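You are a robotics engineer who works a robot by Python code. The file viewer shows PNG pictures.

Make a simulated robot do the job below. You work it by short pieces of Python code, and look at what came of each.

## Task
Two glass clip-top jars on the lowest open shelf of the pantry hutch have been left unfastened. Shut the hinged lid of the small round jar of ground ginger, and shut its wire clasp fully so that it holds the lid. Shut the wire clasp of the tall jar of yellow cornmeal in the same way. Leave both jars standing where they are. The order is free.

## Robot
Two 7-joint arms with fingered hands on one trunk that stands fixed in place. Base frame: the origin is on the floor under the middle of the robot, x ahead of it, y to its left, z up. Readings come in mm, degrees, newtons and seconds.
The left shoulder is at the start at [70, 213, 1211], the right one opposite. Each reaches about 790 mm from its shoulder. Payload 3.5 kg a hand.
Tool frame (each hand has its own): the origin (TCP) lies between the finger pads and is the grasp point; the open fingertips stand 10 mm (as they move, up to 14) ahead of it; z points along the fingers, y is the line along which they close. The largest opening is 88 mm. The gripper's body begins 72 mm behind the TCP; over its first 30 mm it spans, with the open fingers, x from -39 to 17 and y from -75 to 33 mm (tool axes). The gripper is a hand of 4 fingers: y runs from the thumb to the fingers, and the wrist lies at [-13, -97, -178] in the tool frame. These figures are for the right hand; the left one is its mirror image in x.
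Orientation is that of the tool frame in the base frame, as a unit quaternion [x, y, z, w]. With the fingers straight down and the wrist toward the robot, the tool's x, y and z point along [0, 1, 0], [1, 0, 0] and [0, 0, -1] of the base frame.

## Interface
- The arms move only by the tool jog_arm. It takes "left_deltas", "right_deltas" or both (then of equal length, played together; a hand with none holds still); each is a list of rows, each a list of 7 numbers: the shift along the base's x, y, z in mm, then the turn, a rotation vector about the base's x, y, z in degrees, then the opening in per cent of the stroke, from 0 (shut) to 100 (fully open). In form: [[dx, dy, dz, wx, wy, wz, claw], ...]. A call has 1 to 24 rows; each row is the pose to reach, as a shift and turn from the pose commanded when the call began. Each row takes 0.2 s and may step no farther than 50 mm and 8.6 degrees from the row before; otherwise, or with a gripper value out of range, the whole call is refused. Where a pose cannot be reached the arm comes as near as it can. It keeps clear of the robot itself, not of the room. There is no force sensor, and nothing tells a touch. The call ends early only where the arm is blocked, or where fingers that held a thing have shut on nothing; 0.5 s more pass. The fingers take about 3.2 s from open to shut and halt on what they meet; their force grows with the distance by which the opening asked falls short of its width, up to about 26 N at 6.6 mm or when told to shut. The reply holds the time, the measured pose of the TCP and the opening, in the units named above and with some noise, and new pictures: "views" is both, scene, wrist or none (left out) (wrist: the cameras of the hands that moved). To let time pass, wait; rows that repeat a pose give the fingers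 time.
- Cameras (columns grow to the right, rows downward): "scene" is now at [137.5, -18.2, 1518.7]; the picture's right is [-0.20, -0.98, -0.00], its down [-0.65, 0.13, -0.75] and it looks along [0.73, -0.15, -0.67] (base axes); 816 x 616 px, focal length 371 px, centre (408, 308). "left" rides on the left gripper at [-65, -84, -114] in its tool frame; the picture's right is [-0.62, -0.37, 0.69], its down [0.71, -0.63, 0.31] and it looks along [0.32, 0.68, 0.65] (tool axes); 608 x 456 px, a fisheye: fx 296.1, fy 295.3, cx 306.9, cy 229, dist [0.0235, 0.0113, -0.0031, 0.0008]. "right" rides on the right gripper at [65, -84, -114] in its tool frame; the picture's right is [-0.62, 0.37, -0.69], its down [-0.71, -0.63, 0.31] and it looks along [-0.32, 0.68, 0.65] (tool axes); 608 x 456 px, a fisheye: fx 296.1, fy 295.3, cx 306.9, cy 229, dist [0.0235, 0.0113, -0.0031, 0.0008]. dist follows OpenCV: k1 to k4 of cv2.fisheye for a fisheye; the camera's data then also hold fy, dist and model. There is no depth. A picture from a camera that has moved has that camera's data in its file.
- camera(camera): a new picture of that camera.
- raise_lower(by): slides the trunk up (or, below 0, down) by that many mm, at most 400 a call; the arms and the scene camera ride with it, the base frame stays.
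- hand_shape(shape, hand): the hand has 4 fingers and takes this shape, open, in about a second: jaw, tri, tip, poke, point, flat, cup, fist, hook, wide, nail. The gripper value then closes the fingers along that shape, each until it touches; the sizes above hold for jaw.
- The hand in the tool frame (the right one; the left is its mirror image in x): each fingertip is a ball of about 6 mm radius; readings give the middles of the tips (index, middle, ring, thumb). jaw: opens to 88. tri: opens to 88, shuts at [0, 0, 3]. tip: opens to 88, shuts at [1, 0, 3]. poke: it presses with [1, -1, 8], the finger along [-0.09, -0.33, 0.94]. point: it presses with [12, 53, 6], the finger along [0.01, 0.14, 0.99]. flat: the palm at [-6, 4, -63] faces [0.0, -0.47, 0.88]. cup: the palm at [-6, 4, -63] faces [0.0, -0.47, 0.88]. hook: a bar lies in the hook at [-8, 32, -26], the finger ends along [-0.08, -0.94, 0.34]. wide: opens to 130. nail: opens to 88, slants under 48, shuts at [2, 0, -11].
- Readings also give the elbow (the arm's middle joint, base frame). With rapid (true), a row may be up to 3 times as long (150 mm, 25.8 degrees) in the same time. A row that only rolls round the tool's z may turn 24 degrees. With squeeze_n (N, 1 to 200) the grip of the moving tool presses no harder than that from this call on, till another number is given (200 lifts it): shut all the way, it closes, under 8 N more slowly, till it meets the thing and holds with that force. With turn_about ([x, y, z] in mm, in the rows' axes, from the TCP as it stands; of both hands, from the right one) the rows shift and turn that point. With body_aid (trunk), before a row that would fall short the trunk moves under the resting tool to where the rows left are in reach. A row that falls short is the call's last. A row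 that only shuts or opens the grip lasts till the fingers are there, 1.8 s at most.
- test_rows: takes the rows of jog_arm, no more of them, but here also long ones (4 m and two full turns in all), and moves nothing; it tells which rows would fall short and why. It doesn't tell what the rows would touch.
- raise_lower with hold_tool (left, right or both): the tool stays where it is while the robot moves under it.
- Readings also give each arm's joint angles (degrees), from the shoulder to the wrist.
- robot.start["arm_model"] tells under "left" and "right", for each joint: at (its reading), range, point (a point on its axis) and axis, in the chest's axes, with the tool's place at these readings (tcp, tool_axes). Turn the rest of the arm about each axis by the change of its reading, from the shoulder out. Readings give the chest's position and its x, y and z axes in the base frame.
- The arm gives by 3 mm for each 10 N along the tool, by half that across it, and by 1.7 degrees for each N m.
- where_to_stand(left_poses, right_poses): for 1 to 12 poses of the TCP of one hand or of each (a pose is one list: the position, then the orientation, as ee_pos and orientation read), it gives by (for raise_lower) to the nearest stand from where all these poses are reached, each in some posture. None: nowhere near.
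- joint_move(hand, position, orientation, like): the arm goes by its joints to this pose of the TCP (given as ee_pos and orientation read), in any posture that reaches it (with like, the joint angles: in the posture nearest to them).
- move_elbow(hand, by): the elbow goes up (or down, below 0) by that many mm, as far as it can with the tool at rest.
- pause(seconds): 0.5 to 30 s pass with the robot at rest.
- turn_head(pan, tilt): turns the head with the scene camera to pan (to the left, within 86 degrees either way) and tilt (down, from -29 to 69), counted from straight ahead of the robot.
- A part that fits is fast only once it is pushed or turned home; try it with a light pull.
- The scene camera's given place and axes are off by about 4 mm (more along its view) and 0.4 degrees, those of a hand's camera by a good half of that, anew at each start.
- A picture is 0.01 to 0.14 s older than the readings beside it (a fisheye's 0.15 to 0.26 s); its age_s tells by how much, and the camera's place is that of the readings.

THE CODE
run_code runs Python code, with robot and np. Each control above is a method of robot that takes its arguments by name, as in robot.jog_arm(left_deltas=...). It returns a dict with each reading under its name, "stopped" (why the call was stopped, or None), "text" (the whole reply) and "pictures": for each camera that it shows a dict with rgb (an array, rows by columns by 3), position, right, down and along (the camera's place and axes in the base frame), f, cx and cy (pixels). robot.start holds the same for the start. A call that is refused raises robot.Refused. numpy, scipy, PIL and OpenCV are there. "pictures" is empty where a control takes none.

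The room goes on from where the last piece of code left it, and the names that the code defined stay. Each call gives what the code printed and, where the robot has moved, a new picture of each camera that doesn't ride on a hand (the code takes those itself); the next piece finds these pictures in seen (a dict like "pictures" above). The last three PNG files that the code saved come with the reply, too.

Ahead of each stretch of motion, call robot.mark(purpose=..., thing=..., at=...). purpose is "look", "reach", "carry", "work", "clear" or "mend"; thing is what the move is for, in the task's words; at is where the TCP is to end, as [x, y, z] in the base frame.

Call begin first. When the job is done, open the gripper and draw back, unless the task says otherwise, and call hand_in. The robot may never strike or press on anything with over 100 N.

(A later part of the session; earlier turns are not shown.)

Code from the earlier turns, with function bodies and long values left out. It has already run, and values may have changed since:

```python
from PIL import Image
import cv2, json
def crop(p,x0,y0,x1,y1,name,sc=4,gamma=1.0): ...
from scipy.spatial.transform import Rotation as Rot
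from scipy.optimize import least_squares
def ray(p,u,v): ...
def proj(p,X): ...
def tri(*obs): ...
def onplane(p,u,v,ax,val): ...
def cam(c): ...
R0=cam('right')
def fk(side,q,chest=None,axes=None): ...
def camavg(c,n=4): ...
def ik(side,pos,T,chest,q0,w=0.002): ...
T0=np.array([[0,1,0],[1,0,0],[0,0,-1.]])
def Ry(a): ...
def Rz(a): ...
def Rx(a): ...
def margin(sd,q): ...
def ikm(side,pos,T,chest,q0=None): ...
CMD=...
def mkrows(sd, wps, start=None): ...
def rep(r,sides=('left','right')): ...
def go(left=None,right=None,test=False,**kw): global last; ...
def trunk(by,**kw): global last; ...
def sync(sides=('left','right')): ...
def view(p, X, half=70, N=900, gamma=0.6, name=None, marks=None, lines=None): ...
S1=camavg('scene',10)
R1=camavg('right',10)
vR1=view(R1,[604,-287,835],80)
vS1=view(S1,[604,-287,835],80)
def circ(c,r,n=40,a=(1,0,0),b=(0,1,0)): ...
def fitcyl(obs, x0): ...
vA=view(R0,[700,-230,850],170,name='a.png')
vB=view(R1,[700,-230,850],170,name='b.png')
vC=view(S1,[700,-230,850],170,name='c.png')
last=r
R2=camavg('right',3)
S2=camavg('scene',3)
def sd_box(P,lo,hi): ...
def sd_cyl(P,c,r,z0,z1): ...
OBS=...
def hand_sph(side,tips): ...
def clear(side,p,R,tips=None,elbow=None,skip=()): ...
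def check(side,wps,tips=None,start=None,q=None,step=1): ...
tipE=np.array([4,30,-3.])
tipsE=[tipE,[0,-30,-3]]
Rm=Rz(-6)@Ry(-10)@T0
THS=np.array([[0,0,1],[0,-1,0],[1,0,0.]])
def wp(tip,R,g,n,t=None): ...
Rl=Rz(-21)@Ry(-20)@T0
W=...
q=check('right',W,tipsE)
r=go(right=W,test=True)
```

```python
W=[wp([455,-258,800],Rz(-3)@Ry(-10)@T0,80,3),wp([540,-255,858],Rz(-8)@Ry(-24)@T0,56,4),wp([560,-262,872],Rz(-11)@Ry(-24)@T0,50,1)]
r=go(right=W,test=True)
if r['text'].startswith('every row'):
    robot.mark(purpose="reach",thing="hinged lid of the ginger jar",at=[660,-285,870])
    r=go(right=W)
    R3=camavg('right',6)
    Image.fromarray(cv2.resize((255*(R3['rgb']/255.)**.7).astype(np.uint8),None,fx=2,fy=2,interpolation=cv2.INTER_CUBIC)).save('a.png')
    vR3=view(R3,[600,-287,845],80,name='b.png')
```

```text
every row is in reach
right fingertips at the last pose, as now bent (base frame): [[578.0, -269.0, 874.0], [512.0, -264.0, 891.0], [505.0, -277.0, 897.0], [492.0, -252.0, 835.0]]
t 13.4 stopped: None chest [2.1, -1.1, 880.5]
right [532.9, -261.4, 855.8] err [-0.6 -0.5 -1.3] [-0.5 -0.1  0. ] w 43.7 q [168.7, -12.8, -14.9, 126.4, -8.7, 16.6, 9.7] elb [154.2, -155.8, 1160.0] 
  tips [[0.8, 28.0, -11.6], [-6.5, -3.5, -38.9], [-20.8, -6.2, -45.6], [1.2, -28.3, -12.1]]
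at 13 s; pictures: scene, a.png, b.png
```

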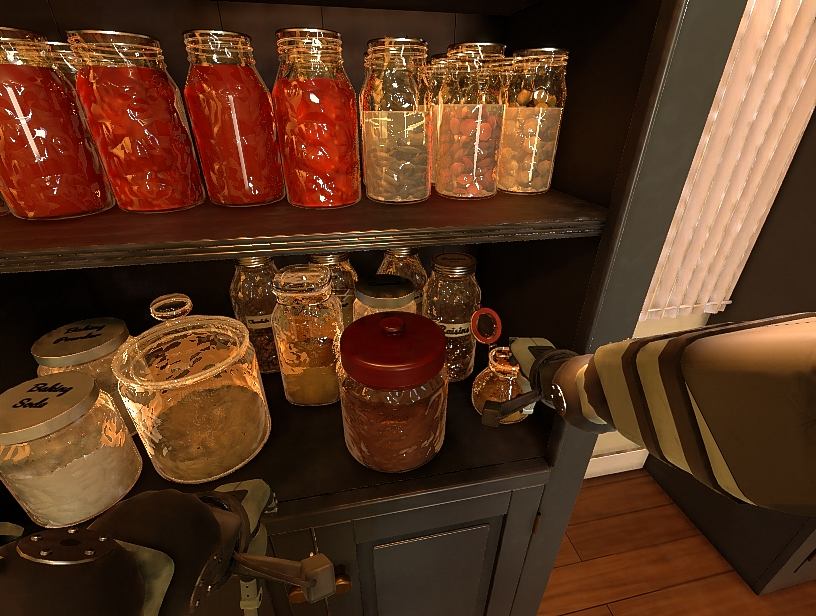

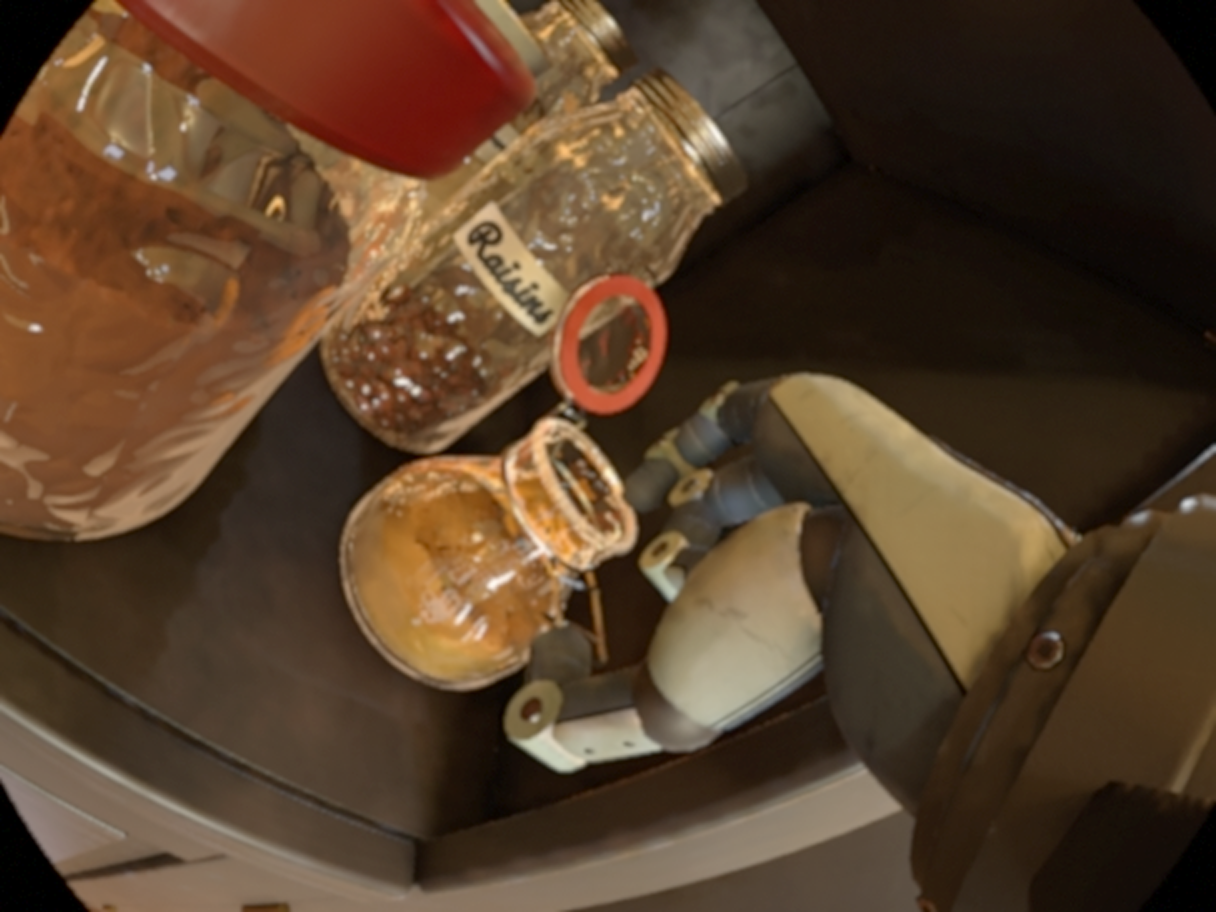

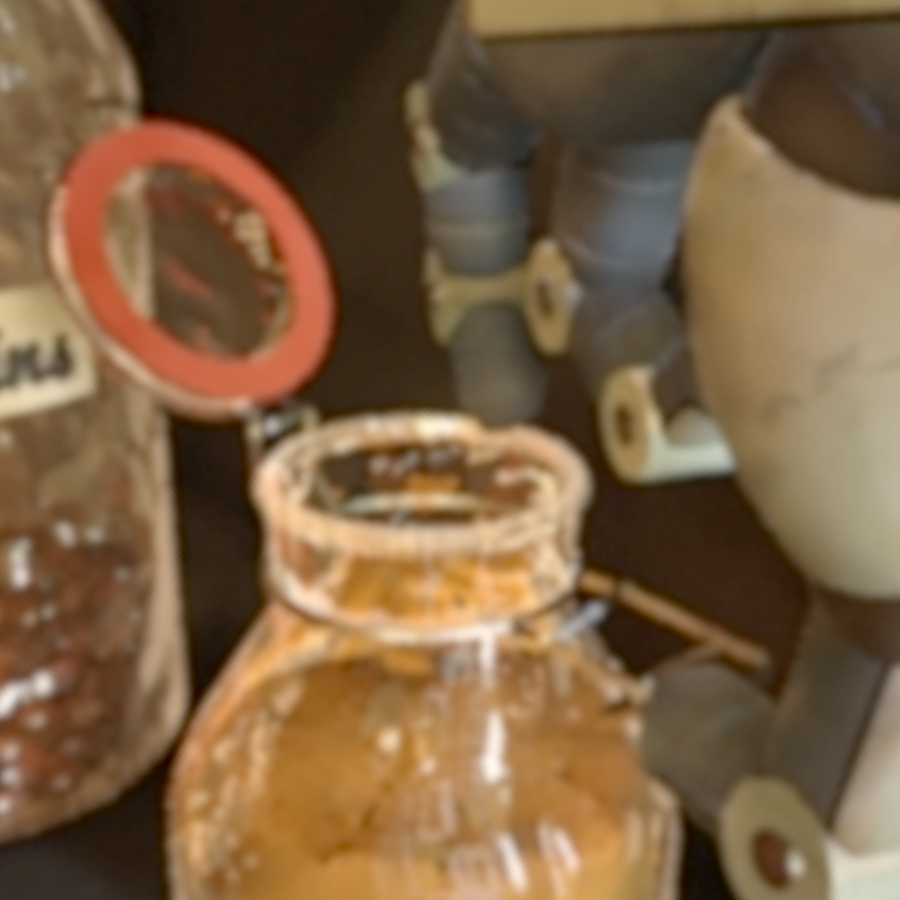

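```python
def pose(r,sd): return np.array(r[sd+'_ee_pos']),Rot.from_quat(r[sd+'_orientation']).as_matrix()
def toolplane(pic,u,v,P,R,xv):
    o,d=ray(pic,u,v);o=R.T@(o-P);d=R.T@d;return o+d*(xv-o[0])/d[0]
P,R=pose(last,'right')
print('cam in tool',R.T@(R3['position']-P))
tipsW=np.array(last['right_fingertips'])@R.T+P
for n,u,v,xv in[('idx tip',646,492,.8),('idx DIP',668,455,.8),('idx mid',700,440,2),('idx PIP',718,415,3),('idx base',750,410,4),('th tip',562,652,1.2),('th IP disc',533,710,7),('th MCP',665,705,1.5),('mid PIP',690,487,-1),('mid DIP',662,552,-1)]:
    print(n,toolplane(R3,u/2-.25,v/2-.25,P,R,xv))
# fit gasket ring by its red outline in every view
def redmask_contour(V,seed):
    a=V['rgb'].astype(float);m=((a[...,0]>1.55*a[...,1])&(a[...,0]>120)&(a[...,2]>0.42*a[...,1])).astype(np.uint8)
    m=cv2.morphologyEx(m,cv2.MORPH_OPEN,np.ones((9,9),np.uint8))
    cs,_=cv2.findContours(m,cv2.RETR_EXTERNAL,cv2.CHAIN_APPROX_NONE);c=max(cs,key=cv2.contourArea)
    return c[::12,0].astype(float)
Vs=[view(p_,[665,-269,872],45,500) for p_ in(R0,R1,S1,R3)]
Cs=[redmask_contour(V,None) for V in Vs]
def ringres(x,sel=range(4)):
    c=x[:3];az,el,rr=x[3:6];u=np.array([np.cos(az),np.sin(az),0]);n=u*np.sin(el)-np.array([0,0,1])*np.cos(el);o=[]
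    for k in sel:
        V,C=Vs[k],Cs[k]
        for uu,vv in C:
            P0,d=ray(V,uu,vv);X=P0+d*((c-P0)@n)/(d@n);o.append(np.linalg.norm(X-c)-rr)
    return np.array(o)
for sel in([0,1,2,3],[0,1,3],[0,3]):
    f=least_squares(ringres,[665,-269,872,.35,.95,30],args=(sel,),loss='soft_l1');print(sel,f.x[:3],np.degrees(f.x[3:5]),f.x[5],np.std(f.fun))
vR3=view(R3,[600,-287,845],80,name='b.png',marks=tipsW,lines=[circ([607,-288,839],31.4),circ([607,-288,819],29),circ([739.2,-228.3,872],54.3)])
print('mouth',tri((vR1,448,425),(vS1,445,412),(vR3,422,482),(R0,199,167)))
print('clasp end R',tri((vR1,733,607),(vS1,780,630),(vR3,768,664)))
print('lid hinge',tri((vA,540,590),(vC,622,520),(vB,585,487),(vR3,280,415)))
Image.fromarray(np.hstack([V['rgb'] for V in Vs[::3]])).save('a.png')
```

```text
cam in tool [  65.5  -84.3 -112.7]
idx tip [ 0.8 24.5 -9.6]
idx DIP [  0.8  39.9 -11.4]
idx mid [  2.   38.6 -24.7]
idx PIP [  3.   46.6 -29.2]
idx base [  4.   39.6 -42.6]
th tip [  1.2 -29.2  -9.2]
th IP disc [  7.  -48.1 -18.9]
th MCP [  1.5 -43.9 -46. ]
mid PIP [ -1.   22.1 -24.8]
mid DIP [ -1.   -0.7 -24.8]
[0, 1, 2, 3] [ 664.2 -269.2  872.4] [19.6 55.5] 31.375625317337608 1.9147199668136412
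[0, 1, 3] [ 664.6 -268.6  872.1] [20.1 55.5] 31.528934572056695 1.3528527675427253
[0, 3] [ 665.9 -269.3  870.6] [18.5 54.4] 31.570643456241584 1.1127707983659723
mouth (array([ 610.7, -288. ,  837.8]), [0.8, 1.8, 2.6, 1.7])
clasp end R (array([ 551.4, -321. ,  815.8]), [0.8, 1.8, 1.6])
lid hinge (array([ 644.8, -274.7,  841.5]), [0.6, 1.2, 1.6, 0.7])
at 13 s; pictures: b.png, a.png
```

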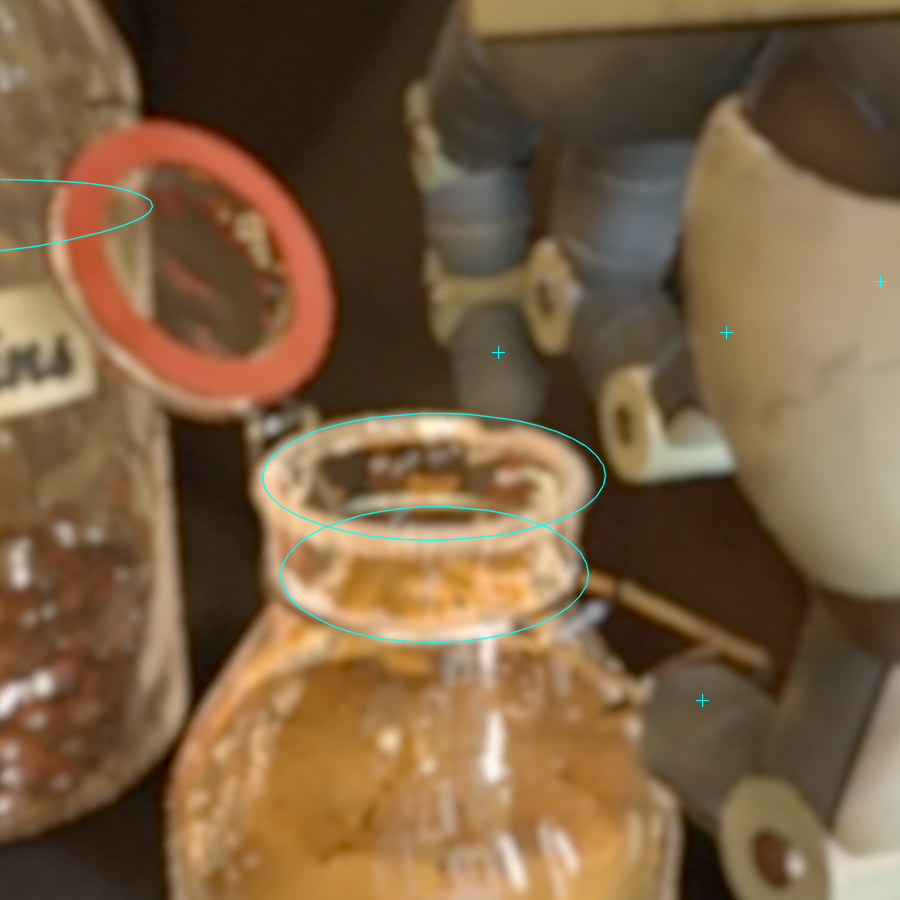

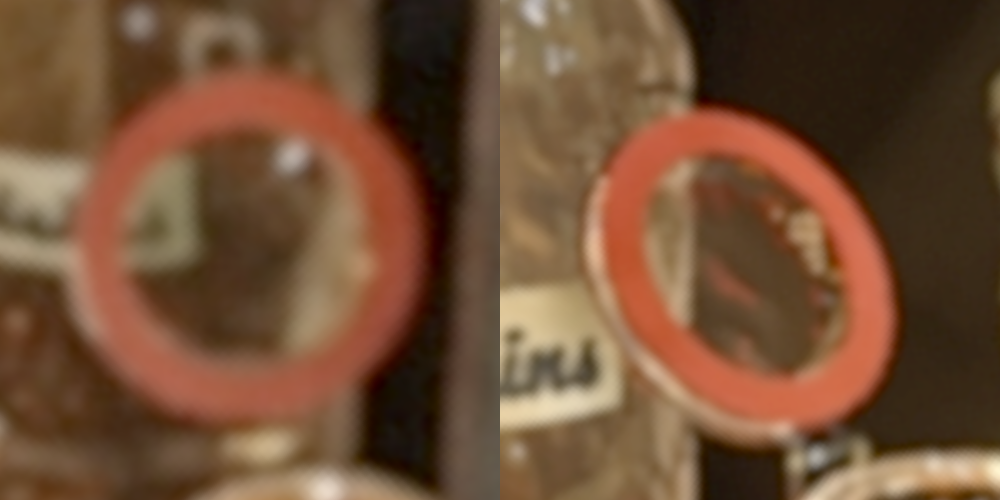

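```python
tipE=np.array([0.8,39,-3.]);tipsE=[tipE,[1,-38,-3],[1,-50,-15]]
W=[wp([595,-277,888],Rz(-15)@Ry(-23)@T0,62,2),wp([640,-298,888],Rz(-20)@Ry(-21)@T0,72,2)]
q=check('right',W,tipsE);r=go(right=W,test=True)
if r['text'].startswith('every row'):
    r=go(right=W)
    R4=camavg('right',6);P,R=pose(last,'right');tipsW=np.array(last['right_fingertips'])@R.T+P;print(tipsW)
    Image.fromarray(cv2.resize((255*(R4['rgb']/255.)**.7).astype(np.uint8),None,fx=2,fy=2,interpolation=cv2.INTER_CUBIC)).save('a.png')
    vR4=view(R4,[610,-287,855],85,1100,name='b.png',marks=tipsW)
```

```text
0 [ 547.4 -264.9  863.5] q [166. -13. -15. 121.  -7.  12.  13.] 0.0 {'stile': (19, 4), 'ginger': (33, 15), 'wall': (59, 8), 'red': (69, 11)}
1 [ 561.2 -268.8  870. ] q [165. -13. -15. 117.  -5.   9.  15.] 0.0 {'stile': (19, 4), 'ginger': (39, 15), 'wall': (55, 8), 'red': (56, 11)}
2 [ 583.9 -277.7  870.6] q [161. -13. -16. 111.  -3.   5.  17.] 0.0 {'stile': (17, 2), 'ginger': (28, 16), 'red': (39, 11), 'wall': (46, 8)}
3 [ 606.5 -286.7  871.2] q [157. -12. -16. 104.  -1.   1.  19.] 0.0 {'ginger': (12, 16), 'stile': (14, 2), 'red': (26, 11), 'wall': (37, 8)}
every row is in reach
right fingertips at the last pose, as now bent (base frame): [[627.0, -294.0, 891.0], [588.0, -288.0, 906.0], [578.0, -299.0, 911.0], [578.0, -275.0, 871.0]]
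t 14.7 stopped: None chest [2.4, -1.1, 880.5]
right [606.4, -287.8, 869.5] err [-0.1 -1.1 -1.7] [-0.1  0.2 -0.1] w 62.6 q [157.4, -12.3, -16.1, 105.1, -1.4, 1.1, 19.3] elb [204.9, -158.6, 1138.3] 
  tips [[0.0, 37.9, -2.8], [-6.5, -3.5, -38.9], [-20.8, -6.2, -45.6], [-0.4, -38.3, -1.2]]
[[ 638.7 -299.6  885.6]
 [ 588.1 -288.   904.6]
 [ 578.6 -299.7  909.9]
 [ 572.2 -275.8  857. ]]
at 15 s; pictures: scene, a.png, b.png
```

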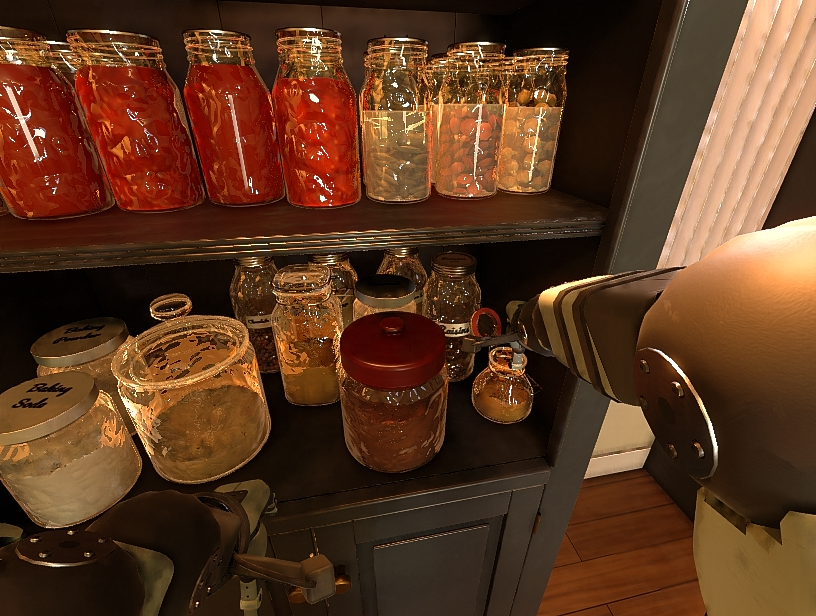

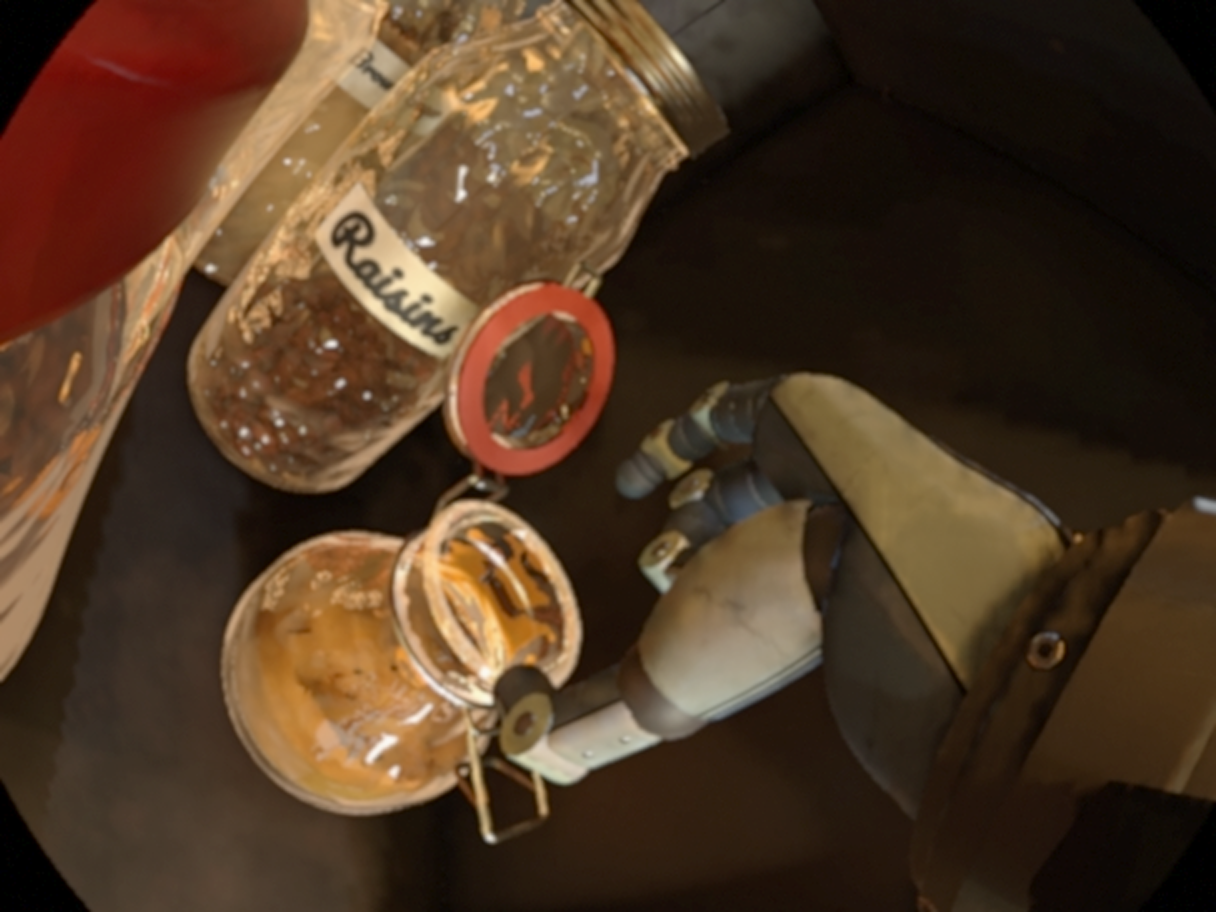

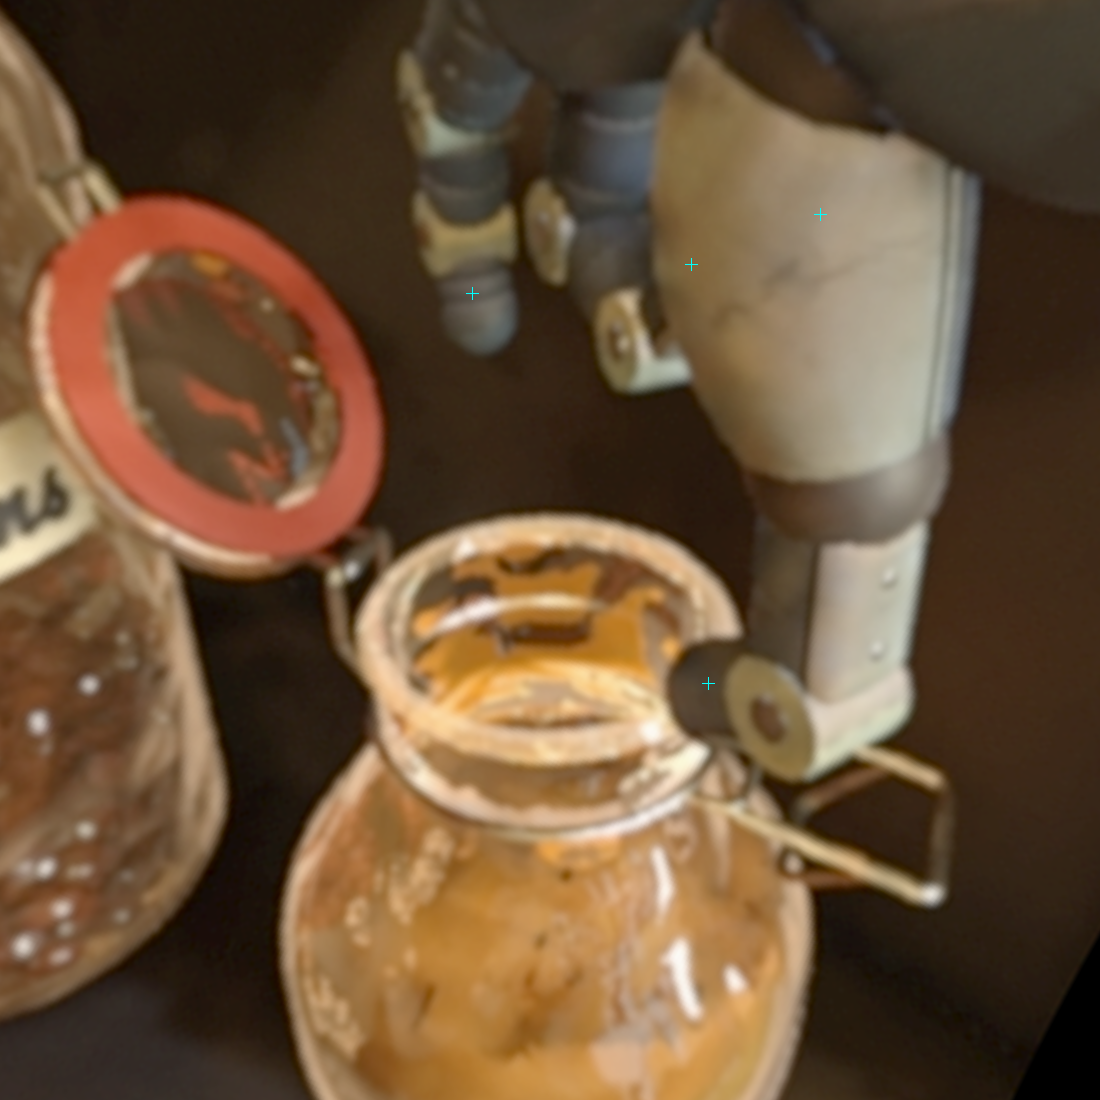

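```python
vR1b=view(R1,[570,-300,825],40)
print('mouth',tri((vR1,448,425),(vR3,422,482),(vR4,550,635),(R0,199,167)))
print('clasp end R',tri((vR1b,735,577),(vR3,768,664),(vR4,943,780)))
print('clasp end L',tri((vR1b,535,620),(vR4,935,897),(vS1,715,700)))
print('lever end L',tri((vR1b,405,682),(vR4,790,875)))
print('clasp hinge L',tri((vR1b,285,503),(vR4,690,790)))
print('lid hinge',tri((vA,540,590),(vB,585,487),(vR3,280,415),(vR4,357,552)))
print('tongue',tri((vA,527,367),(vR4,66,178),(vR3,102,100)))
for n,u,v in[('eR',943,780),('eL',935,897),('hL',690,790),('branchL',872,868),('branchR',893,762)]: print(n,onplane(vR4,u,v,2,816.5))
print('ginger',fitcyl([(vA,404,820),(vB,472,780),(vB,837,780),(vR3,168,850),(vR3,682,850),(vR4,281,950),(vR4,814,950)],[609,-288,53]))
print('neck',fitcyl([(vA,462,680),(vB,546,508),(vB,765,508),(vR3,252,484),(vR3,592,484),(vR4,355,635),(vR4,742,635)],[609,-288,32]))
print('raisins',fitcyl([(vA,334,400),(vA,612,330),(vB,313,600),(vB,574,330),(vR3,152,250),(vR4,190,600),(R4,112,147)],[750,-235,55]))
Vs=[view(p_,[665,-269,872],45,500) for p_ in(R0,R1,R3,R4)];Cs=[redmask_contour(V,None) for V in Vs]
for sel in([0,1,2,3],[0,2,3]):
    f=least_squares(ringres,[665,-269,872,.35,.95,30],args=(sel,),loss='soft_l1');print(sel,f.x[:3],np.degrees(f.x[3:5]),f.x[5],np.std(f.fun))
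for n,u,v,xv in[('idx tip',634,479,0),('idx DIP',663,448,.5),('idx PIP',716,412,2),('idx base',750,410,4),('th IP disc',527,723,6),('mid PIP',690,487,-1),('mid DIP',662,552,-1)]:
    print(n,toolplane(R4,u/2-.25,v/2-.25,P,R,xv))
print('wall corner',tri((R4,428,43),(R3,426,80)))
v=view(R4,[565,-303,818],35,900,name='a.png')
```

```text
mouth (array([ 611. , -287.5,  837.5]), [1.3, 2.3, 0.4, 1.5])
clasp end R (array([ 554.2, -322. ,  815.2]), [0.9, 2.0, 1.9])
clasp end L (array([ 544.1, -301.7,  814.9]), [1.9, 1.2, 2.6])
lever end L (array([ 566.4, -295.9,  805.8]), [1.4, 1.4])
clasp hinge L (array([ 582.4, -288.9,  819.3]), [1.4, 1.4])
lid hinge (array([ 645.3, -274.9,  842. ]), [0.1, 1.8, 1.2, 2.4])
tongue (array([ 691.2, -260.1,  901.1]), [1.2, 1.5, 1.5])
eR [ 554.8 -323.3  816.5]
eL [ 544.9 -300.2  816.5]
hL [ 584.3 -293.   816.5]
branchL [ 554.4 -298.7  816.5]
branchR [ 562.9 -321.5  816.5]
ginger (array([ 611.6, -288.3,   52.6]), array([ 0.7,  0.7,  0.5, -0. ,  0.5, -1.1, -1.3]))
neck (array([ 611.2, -288.1,   31.6]), array([ 0.7, -0.3,  0.4,  0.1,  0.1, -0.3, -0.6]))
raisins (array([ 739.3, -228.4,   53.8]), array([ 0. ,  0.6,  0.7, -0.7, -0.5,  0.6, -0.8]))
[0, 1, 2, 3] [ 664.  -268.9  872.5] [19.5 55.6] 31.335600936359672 1.3501807890341593
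[0, 2, 3] [ 664.9 -269.6  871.8] [19.2 55.9] 31.46557462638417 1.3002998418521674
idx tip [ 0.  34.  -1.1]
idx DIP [ 0.5 44.6 -8.7]
idx PIP [  2.   49.7 -28.4]
idx base [  4.   38.2 -44.5]
th IP disc [  6.  -51.6 -19.9]
mid PIP [ -1.   20.8 -26.9]
mid DIP [ -1.   -2.  -26.9]
wall corner (array([ 821.7, -319.9, 1051.2]), [0.4, 0.4])
at 15 s; pictures: a.png
```

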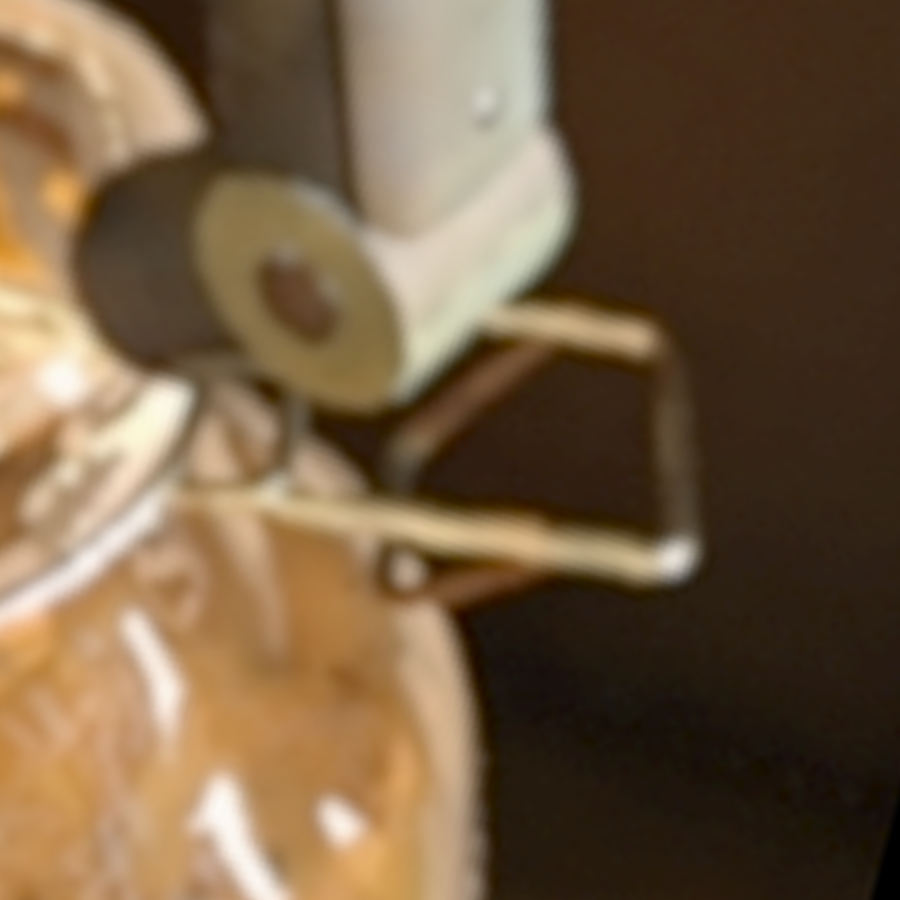

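```python
JC=np.array([611.3,-288.2,0]);az=np.radians(20.3);U=np.array([np.cos(az),np.sin(az),0]);Vv=np.array([-np.sin(az),np.cos(az),0]);Z=np.array([0,0,1.])
HG=np.array([645.3,-275.3,842.])
def lidpt(ang,rho,v,w):
    a=np.radians(ang);r_=-np.cos(a)*U+np.sin(a)*Z;n=np.sin(a)*U+np.cos(a)*Z
    return HG+rho*r_+v*Vv+w*n
def sd_lid(P,ang):
    a=np.radians(ang);r_=-np.cos(a)*U+np.sin(a)*Z;n=np.sin(a)*U+np.cos(a)*Z
    Q=np.stack([(P-HG)@r_,(P-HG)@Vv,(P-HG)@n],-1)
    return np.minimum.reduce([sd_cyl(Q,[36.2,0],31.5,-1,6),sd_cyl(Q,[36.2,0],27,0,11),sd_box(Q,[60,-7,5.5],[77,7,8])])
def seg(*pts,n=5): return np.concatenate([np.linspace(a,b,n) for a,b in zip(pts[:-1],pts[1:])])
IDX=seg([0,36,-2],[.5,45,-9],[2,50,-28],[4,40,-45]);MID=np.r_[seg([-9,35,-48],[-8,22,-26],[-7,-1,-26],[-6.5,-3.5,-39]),seg([-23,32,-50],[-22,18,-30],[-21,-4,-32])];TH=seg([0,-38,-1],[0,-50,-18],[1,-44,-46])
tipE=np.array([0,37.9,-2.8])
def simlid(pts,ang=124.3):
    prev=None
    for tip,Rr in pts:
        for t in([1] if prev is None else[.5,1]):
            tp=tip if prev is None else prev+(tip-prev)*t
            p=tp-Rr@tipE;I=IDX@Rr.T+p;M=MID@Rr.T+p;T=TH@Rr.T+p
            a0=ang
            while (sd_lid(I,ang)-6.5).min()<0 and ang>a0-25 and ang>0: ang-=.5
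            d=sd_lid(I,ang)-6.5
            print(tp,'lid',ang,'idx',round(d.min(),1),d.argmin(),'mid',round((sd_lid(M,ang)-7).min(),1),'th',round((sd_lid(T,ang)-8).min()),'thz',round(T[:,2].min()-8),'rais',round((OBS['raisin'](I)-7).min(),1),clear('right',p,Rr,elbow=last['right_elbow'],skip=('raisin','ginger')))
        prev=tip
Rl=Rz(-20)@Ry(-17)@T0
pts=[(np.array([665,-316,886.]),Rl),(np.array([697,-308,882.]),Rl),(lidpt(124.3,55,-32,22),Rl),(lidpt(124.3,55,-23,19),Rl),(lidpt(112,55,-20,17),Rl),(lidpt(100,56,-17,17),Rl),(lidpt(88,57,-14,17),Rl),(lidpt(74,57,-10,17),Rl),(lidpt(60,56,-6,17),Rl),(lidpt(45,54,-2,17),Rl),(lidpt(30,51,2,17),Rl),(lidpt(15,48,4,17),Rl),(lidpt(3,46,5,17),Rl)]
simlid(pts)
```

```text
[ 665. -316.  886.] lid 124.3 idx 17.5 0 mid 41.5 th 47 thz 854 rais 50.3 {'stile': (8, 1), 'wall': (18, 8), 'upper': (24, 19), 'red': (33, 11)}
[ 681. -312.  884.] lid 124.3 idx 9.6 0 mid 27.7 th 31 thz 852 rais 37.7 {'stile': (15, 0), 'upper': (20, 20), 'wall': (22, 8), 'red': (26, 11)}
[ 697. -308.  882.] lid 124.3 idx 12.3 0 mid 15.9 th 15 thz 850 rais 26.3 {'upper': (15, 20), 'red': (20, 11), 'stile': (23, 19), 'wall': (26, 8)}
[ 699.8 -298.1  878.5] lid 124.3 idx 7.7 0 mid 6.6 th 8 thz 847 rais 16.3 {'red': (13, 11), 'upper': (16, 20), 'stile': (32, 19), 'wall': (36, 8)}
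[ 702.5 -288.3  875. ] lid 124.3 idx 7.1 0 mid -2.0 th 2 thz 843 rais 6.3 {'red': (8, 11), 'upper': (18, 20), 'stile': (41, 19), 'wall': (46, 8)}
[ 699.8 -284.5  875.9] lid 124.3 idx 3.8 0 mid -0.5 th 4 thz 844 rais 4.4 {'red': (9, 11), 'upper': (19, 20), 'stile': (44, 19), 'wall': (50, 8)}
[ 697.1 -280.7  876.7] lid 124.3 idx 1.3 0 mid 1.0 th 6 thz 845 rais 2.8 {'red': (10, 11), 'upper': (19, 20), 'stile': (48, 19), 'wall': (53, 8)}
[ 691.7 -281.1  881.7] lid 117.8 idx 0.3 0 mid 1.4 th 11 thz 850 rais 6.3 {'red': (15, 11), 'upper': (17, 20), 'stile': (47, 19), 'wall': (53, 8)}
[ 686.3 -281.4  886.6] lid 110.3 idx 0.4 0 mid 0.0 th 16 thz 855 rais 10.1 {'upper': (16, 20), 'red': (20, 11), 'stile': (46, 0), 'wall': (53, 8)}
[ 681.2 -281.8  890.4] lid 104.3 idx 0.1 0 mid -0.9 th 20 thz 858 rais 13.9 {'upper': (15, 19), 'red': (24, 11), 'stile': (44, 0), 'wall': (52, 8)}
[ 676.  -282.1  894.2] lid 98.3 idx 0.1 0 mid -1.5 th 23 thz 862 rais 17.9 {'upper': (13, 19), 'red': (27, 11), 'stile': (43, 0), 'wall': (52, 8)}
[ 670.1 -282.6  896.9] lid 91.8 idx 0.3 0 mid -1.1 th 26 thz 865 rais 22.7 {'upper': (13, 19), 'red': (30, 11), 'stile': (41, 1), 'wall': (51, 8)}
[ 664.2 -283.2  899.6] lid 85.8 idx 0.4 0 mid -0.1 th 28 thz 868 rais 27.7 {'upper': (13, 19), 'red': (33, 11), 'stile': (38, 1), 'wall': (51, 8)}
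[ 656.8 -283.8  900.5] lid 78.8 idx 0.1 0 mid -2.4 th 31 thz 869 rais 34.0 {'upper': (16, 19), 'stile': (35, 2), 'red': (35, 11), 'wall': (50, 8)}
[ 649.4 -284.5  901.5] lid 71.8 idx 0.1 0 mid -3.7 th 32 thz 870 rais 40.5 {'upper': (18, 0), 'stile': (31, 2), 'red': (37, 11), 'wall': (50, 8)}
[ 642.1 -285.   900.2] lid 64.3 idx 0.4 0 mid -3.5 th 33 thz 868 rais 46.9 {'upper': (22, 0), 'stile': (28, 2), 'red': (38, 11), 'wall': (49, 8)}
[ 634.9 -285.5  899. ] lid 57.3 idx 0.4 0 mid -1.6 th 35 thz 867 rais 53.4 {'stile': (25, 2), 'upper': (26, 0), 'red': (39, 11), 'wall': (48, 8)}
[ 628.2 -285.9  895.6] lid 49.8 idx 0.3 0 mid -1.1 th 36 thz 864 rais 59.5 {'stile': (23, 2), 'upper': (33, 0), 'red': (38, 11), 'wall': (48, 8)}
[ 621.5 -286.3  892.2] lid 42.3 idx 0.2 0 mid 1.8 th 37 thz 860 rais 65.6 {'stile': (23, 2), 'red': (39, 11), 'upper': (40, 0), 'wall': (48, 8)}
[ 616.3 -286.   887.2] lid 34.8 idx 0.2 0 mid 4.8 th 38 thz 855 rais 70.1 {'stile': (23, 2), 'red': (37, 11), 'upper': (47, 0), 'wall': (48, 8)}
[ 611.2 -285.8  882.2] lid 27.299999999999997 idx 0.2 0 mid 8.6 th 39 thz 850 rais 74.7 {'stile': (23, 3), 'red': (37, 11), 'wall': (48, 8), 'upper': (54, 0)}
[ 607.9 -286.   876.5] lid 19.799999999999997 idx 0.2 0 mid 12.1 th 40 thz 845 rais 77.7 {'stile': (22, 3), 'red': (36, 11), 'wall': (48, 8), 'upper': (60, 0)}
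[ 604.6 -286.1  870.8] lid 12.299999999999997 idx 0.2 0 mid 15.7 th 41 thz 839 rais 80.8 {'stile': (21, 3), 'red': (35, 11), 'wall': (48, 8), 'upper': (67, 0)}
[ 602.9 -286.2  866.1] lid 6.299999999999997 idx 0.2 0 mid 17.8 th 42 thz 834 rais 82.3 {'stile': (21, 3), 'red': (34, 11), 'wall': (48, 8), 'upper': (72, 0)}
[ 601.3 -286.2  861.4] lid 0.29999999999999716 idx 0.3 0 mid 19.4 th 43 thz 829 rais 83.8 {'stile': (21, 3), 'red': (34, 11), 'wall': (48, 8), 'upper': (76, 0)}
at 15 s; pictures: none, as the robot has not moved
```

```python
for n,u,v,xv in[('idx tip',638,448,1),('idx DIP',648,428,7.5),('idx PIP',686,412,8.5),('th IP',520,625,8),('th tip',497,638,1.7)]:
    print(n,toolplane(R4,u/2-.25,v/2-.25,P,R,xv))
IDX=seg([0.4,42.5,0],[.7,47,-9],[2,49,-28],[4,40,-45]);TH=seg([0,-43,1],[0,-51,-18],[1,-44,-46])
tipE=np.array([0.4,43.5,-.6])
Rl=Rz(-16)@Ry(-17)@T0;Rl0=Rz(-20)@Ry(-18)@T0
pts=[(np.array([668,-312,886.]),Rl0),(np.array([695,-305,882.]),Rl0),(lidpt(124.3,56,-32,19),Rl),(lidpt(124.3,56,-24,19),Rl),(lidpt(112,56,-21,18),Rl),(lidpt(100,56,-18,17),Rl),(lidpt(88,57,-15,17),Rl),(lidpt(74,57,-11,17),Rl),(lidpt(60,56,-7,17),Rl),(lidpt(45,54,-2,17),Rl),(lidpt(30,51,2,17),Rl),(lidpt(15,48,4,17),Rl),(lidpt(3,46,5,17),Rl)]
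simlid(pts)
```

```text
idx tip [ 1.  50.7  4.3]
idx DIP [ 7.5 47.1 -7.1]
idx PIP [  8.5  43.9 -24.1]
th IP [  8.  -26.7  -0.6]
th tip [  1.7 -23.8  19.8]
[ 668. -312.  886.] lid 124.3 idx 13.2 0 mid 41.9 th 49 thz 850 rais 48.1 {'stile': (12, 1), 'wall': (24, 8), 'upper': (28, 19), 'red': (29, 11)}
[ 681.5 -308.5  884. ] lid 124.3 idx 7.0 0 mid 29.4 th 35 thz 848 rais 36.9 {'stile': (19, 0), 'red': (22, 11), 'upper': (25, 19), 'wall': (27, 8)}
[ 695. -305.  882.] lid 124.3 idx 9.5 0 mid 17.4 th 21 thz 846 rais 26.3 {'red': (16, 11), 'upper': (21, 20), 'stile': (26, 0), 'wall': (31, 8)}
[ 697.9 -297.   879.8] lid 124.3 idx 6.2 0 mid 11.8 th 20 thz 845 rais 18.1 {'red': (18, 11), 'upper': (19, 20), 'stile': (21, 0), 'wall': (36, 8)}
[ 700.7 -288.9  877.6] lid 124.3 idx 6.0 0 mid 5.9 th 15 thz 843 rais 9.8 {'red': (13, 11), 'upper': (20, 20), 'stile': (30, 0), 'wall': (44, 8)}
[ 699.3 -285.2  877.6] lid 124.3 idx 3.7 0 mid 5.9 th 16 thz 843 rais 7.6 {'red': (12, 11), 'upper': (20, 20), 'stile': (33, 0), 'wall': (48, 8)}
[ 697.9 -281.4  877.6] lid 124.3 idx 1.8 1 mid 5.9 th 17 thz 843 rais 5.3 {'red': (12, 11), 'upper': (21, 20), 'stile': (36, 0), 'wall': (52, 8)}
[ 692.9 -281.7  882.4] lid 118.8 idx 0.3 1 mid 7.0 th 22 thz 848 rais 8.7 {'red': (17, 11), 'upper': (20, 20), 'stile': (34, 0), 'wall': (51, 8)}
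[ 687.9 -281.9  887.2] lid 111.8 idx 0.4 1 mid 6.1 th 26 thz 852 rais 12.2 {'upper': (18, 19), 'red': (22, 11), 'stile': (33, 0), 'wall': (51, 8)}
[ 682.1 -282.5  890.7] lid 105.3 idx 0.0 1 mid 5.2 th 31 thz 856 rais 16.7 {'upper': (16, 19), 'red': (26, 11), 'stile': (31, 0), 'wall': (51, 8)}
[ 676.4 -283.   894.2] lid 98.8 idx 0.2 0 mid 4.1 th 35 thz 859 rais 21.3 {'upper': (15, 19), 'stile': (30, 0), 'red': (30, 11), 'wall': (50, 8)}
[ 670.5 -283.6  896.9] lid 92.3 idx 0.4 0 mid 3.3 th 38 thz 862 rais 26.1 {'upper': (16, 19), 'stile': (28, 1), 'red': (34, 11), 'wall': (50, 8)}
[ 664.6 -284.2  899.6] lid 86.8 idx 0.0 0 mid 4.4 th 41 thz 865 rais 31.1 {'upper': (17, 19), 'stile': (26, 1), 'red': (37, 11), 'wall': (49, 8)}
[ 657.1 -284.8  900.5] lid 79.3 idx 0.3 0 mid 3.8 th 43 thz 866 rais 37.5 {'upper': (19, 0), 'stile': (24, 2), 'red': (40, 11), 'wall': (48, 8)}
[ 649.7 -285.4  901.5] lid 72.3 idx 0.3 0 mid 2.1 th 45 thz 867 rais 44.0 {'stile': (20, 2), 'upper': (21, 0), 'red': (44, 11), 'wall': (48, 8)}
[ 642.5 -285.9  900.2] lid 65.3 idx 0.2 0 mid 0.8 th 46 thz 865 rais 50.5 {'stile': (17, 2), 'upper': (26, 0), 'red': (45, 11), 'wall': (47, 8)}
[ 635.3 -286.5  899. ] lid 58.3 idx 0.2 0 mid 1.3 th 47 thz 864 rais 57.0 {'stile': (15, 2), 'upper': (31, 0), 'wall': (47, 8), 'red': (48, 11)}
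[ 628.4 -286.4  895.6] lid 50.8 idx 0.1 0 mid 1.4 th 48 thz 861 rais 63.0 {'stile': (15, 2), 'upper': (38, 0), 'wall': (47, 8), 'red': (48, 11)}
[ 621.5 -286.3  892.2] lid 43.3 idx 0.0 0 mid 3.1 th 49 thz 857 rais 69.1 {'stile': (15, 2), 'upper': (45, 0), 'wall': (47, 8), 'red': (50, 11)}
[ 616.3 -286.   887.2] lid 35.8 idx 0.0 0 mid 5.0 th 50 thz 852 rais 73.6 {'stile': (15, 2), 'wall': (47, 8), 'red': (49, 11), 'upper': (52, 0)}
[ 611.2 -285.8  882.2] lid 27.799999999999997 idx 0.4 0 mid 9.0 th 51 thz 847 rais 78.2 {'stile': (15, 2), 'wall': (47, 8), 'red': (50, 11), 'upper': (59, 0)}
[ 607.9 -286.   876.5] lid 20.299999999999997 idx 0.4 0 mid 12.1 th 51 thz 842 rais 81.3 {'stile': (15, 3), 'wall': (47, 8), 'red': (49, 11), 'upper': (66, 0)}
[ 604.6 -286.1  870.8] lid 12.799999999999997 idx 0.3 0 mid 15.8 th 52 thz 836 rais 84.4 {'stile': (15, 3), 'wall': (47, 8), 'red': (49, 11), 'upper': (72, 0)}
[ 602.9 -286.2  866.1] lid 6.799999999999997 idx 0.4 0 mid 18.7 th 52 thz 831 rais 85.9 {'stile': (15, 3), 'wall': (47, 8), 'red': (49, 11), 'upper': (77, 0)}
[ 601.3 -286.2  861.4] lid 0.7999999999999972 idx 0.4 0 mid 21.4 th 52 thz 827 rais 87.4 {'stile': (15, 3), 'wall': (47, 8), 'red': (49, 11), 'upper': (81, 0)}
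at 15 s; pictures: none, as the robot has not moved
```

```python
off=np.array([0,0.8,1.5])
W=[wp(pts[0][0]+off,Rl0,86,2),wp(pts[1][0]+off,Rl0,86,2),wp(lidpt(124.3,56,-30,19)+off,Rl,86,3)]
r=go(right=W,test=True)
def shot(sd,X,half=70,N=1000,lines=None,full=True):
    p=camavg(sd,5);P,R=pose(last,sd);tw=np.array(last[sd+'_fingertips'])@R.T+P;print('tips',tw[[0,3]].ravel())
    if full:Image.fromarray(cv2.resize((255*(p['rgb']/255.)**.7).astype(np.uint8),None,fx=2,fy=2,interpolation=cv2.INTER_CUBIC)).save('a.png')
    return p,view(p,X,half,N,name='b.png',marks=tw[[0,3]],lines=lines)
def lidring(ang,w=0):
    t=np.linspace(0,2*np.pi,40);return np.array([lidpt(ang,36.2+31.5*np.cos(a),31.5*np.sin(a),w) for a in t])
if r['text'].startswith('every row'):
    robot.mark(purpose="reach",thing="hinged lid of the ginger jar",at=[float(x) for x in W[-1][0]])
    r=go(right=W)
    R5,vR5=shot('right',[670,-275,870],70,lines=[lidring(124.3)])
```

```text
every row is in reach
right fingertips at the last pose, as now bent (base frame): [[694.0, -285.0, 878.0], [644.0, -278.0, 901.0], [635.0, -290.0, 907.0], [624.0, -265.0, 855.0]]
t 16.4 stopped: None chest [2.4, -1.2, 880.6]
right [659.5, -276.2, 862.8] err [-0.6 -1.  -3. ] [-0.1  0.2  0. ] w 74.6 q [148.1, -8.3, -15.9, 87.9, -3.7, -8.9, 16.6] elb [248.3, -179.0, 1114.4] 
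  tips [[0.2, 44.3, 3.5], [-6.5, -3.5, -38.9], [-20.8, -6.2, -45.6], [0.3, -45.1, 1.7]]
tips [ 701.3 -287.9  872.3  618.5 -264.2  848.1]
at 16 s; pictures: scene, a.png, b.png
```

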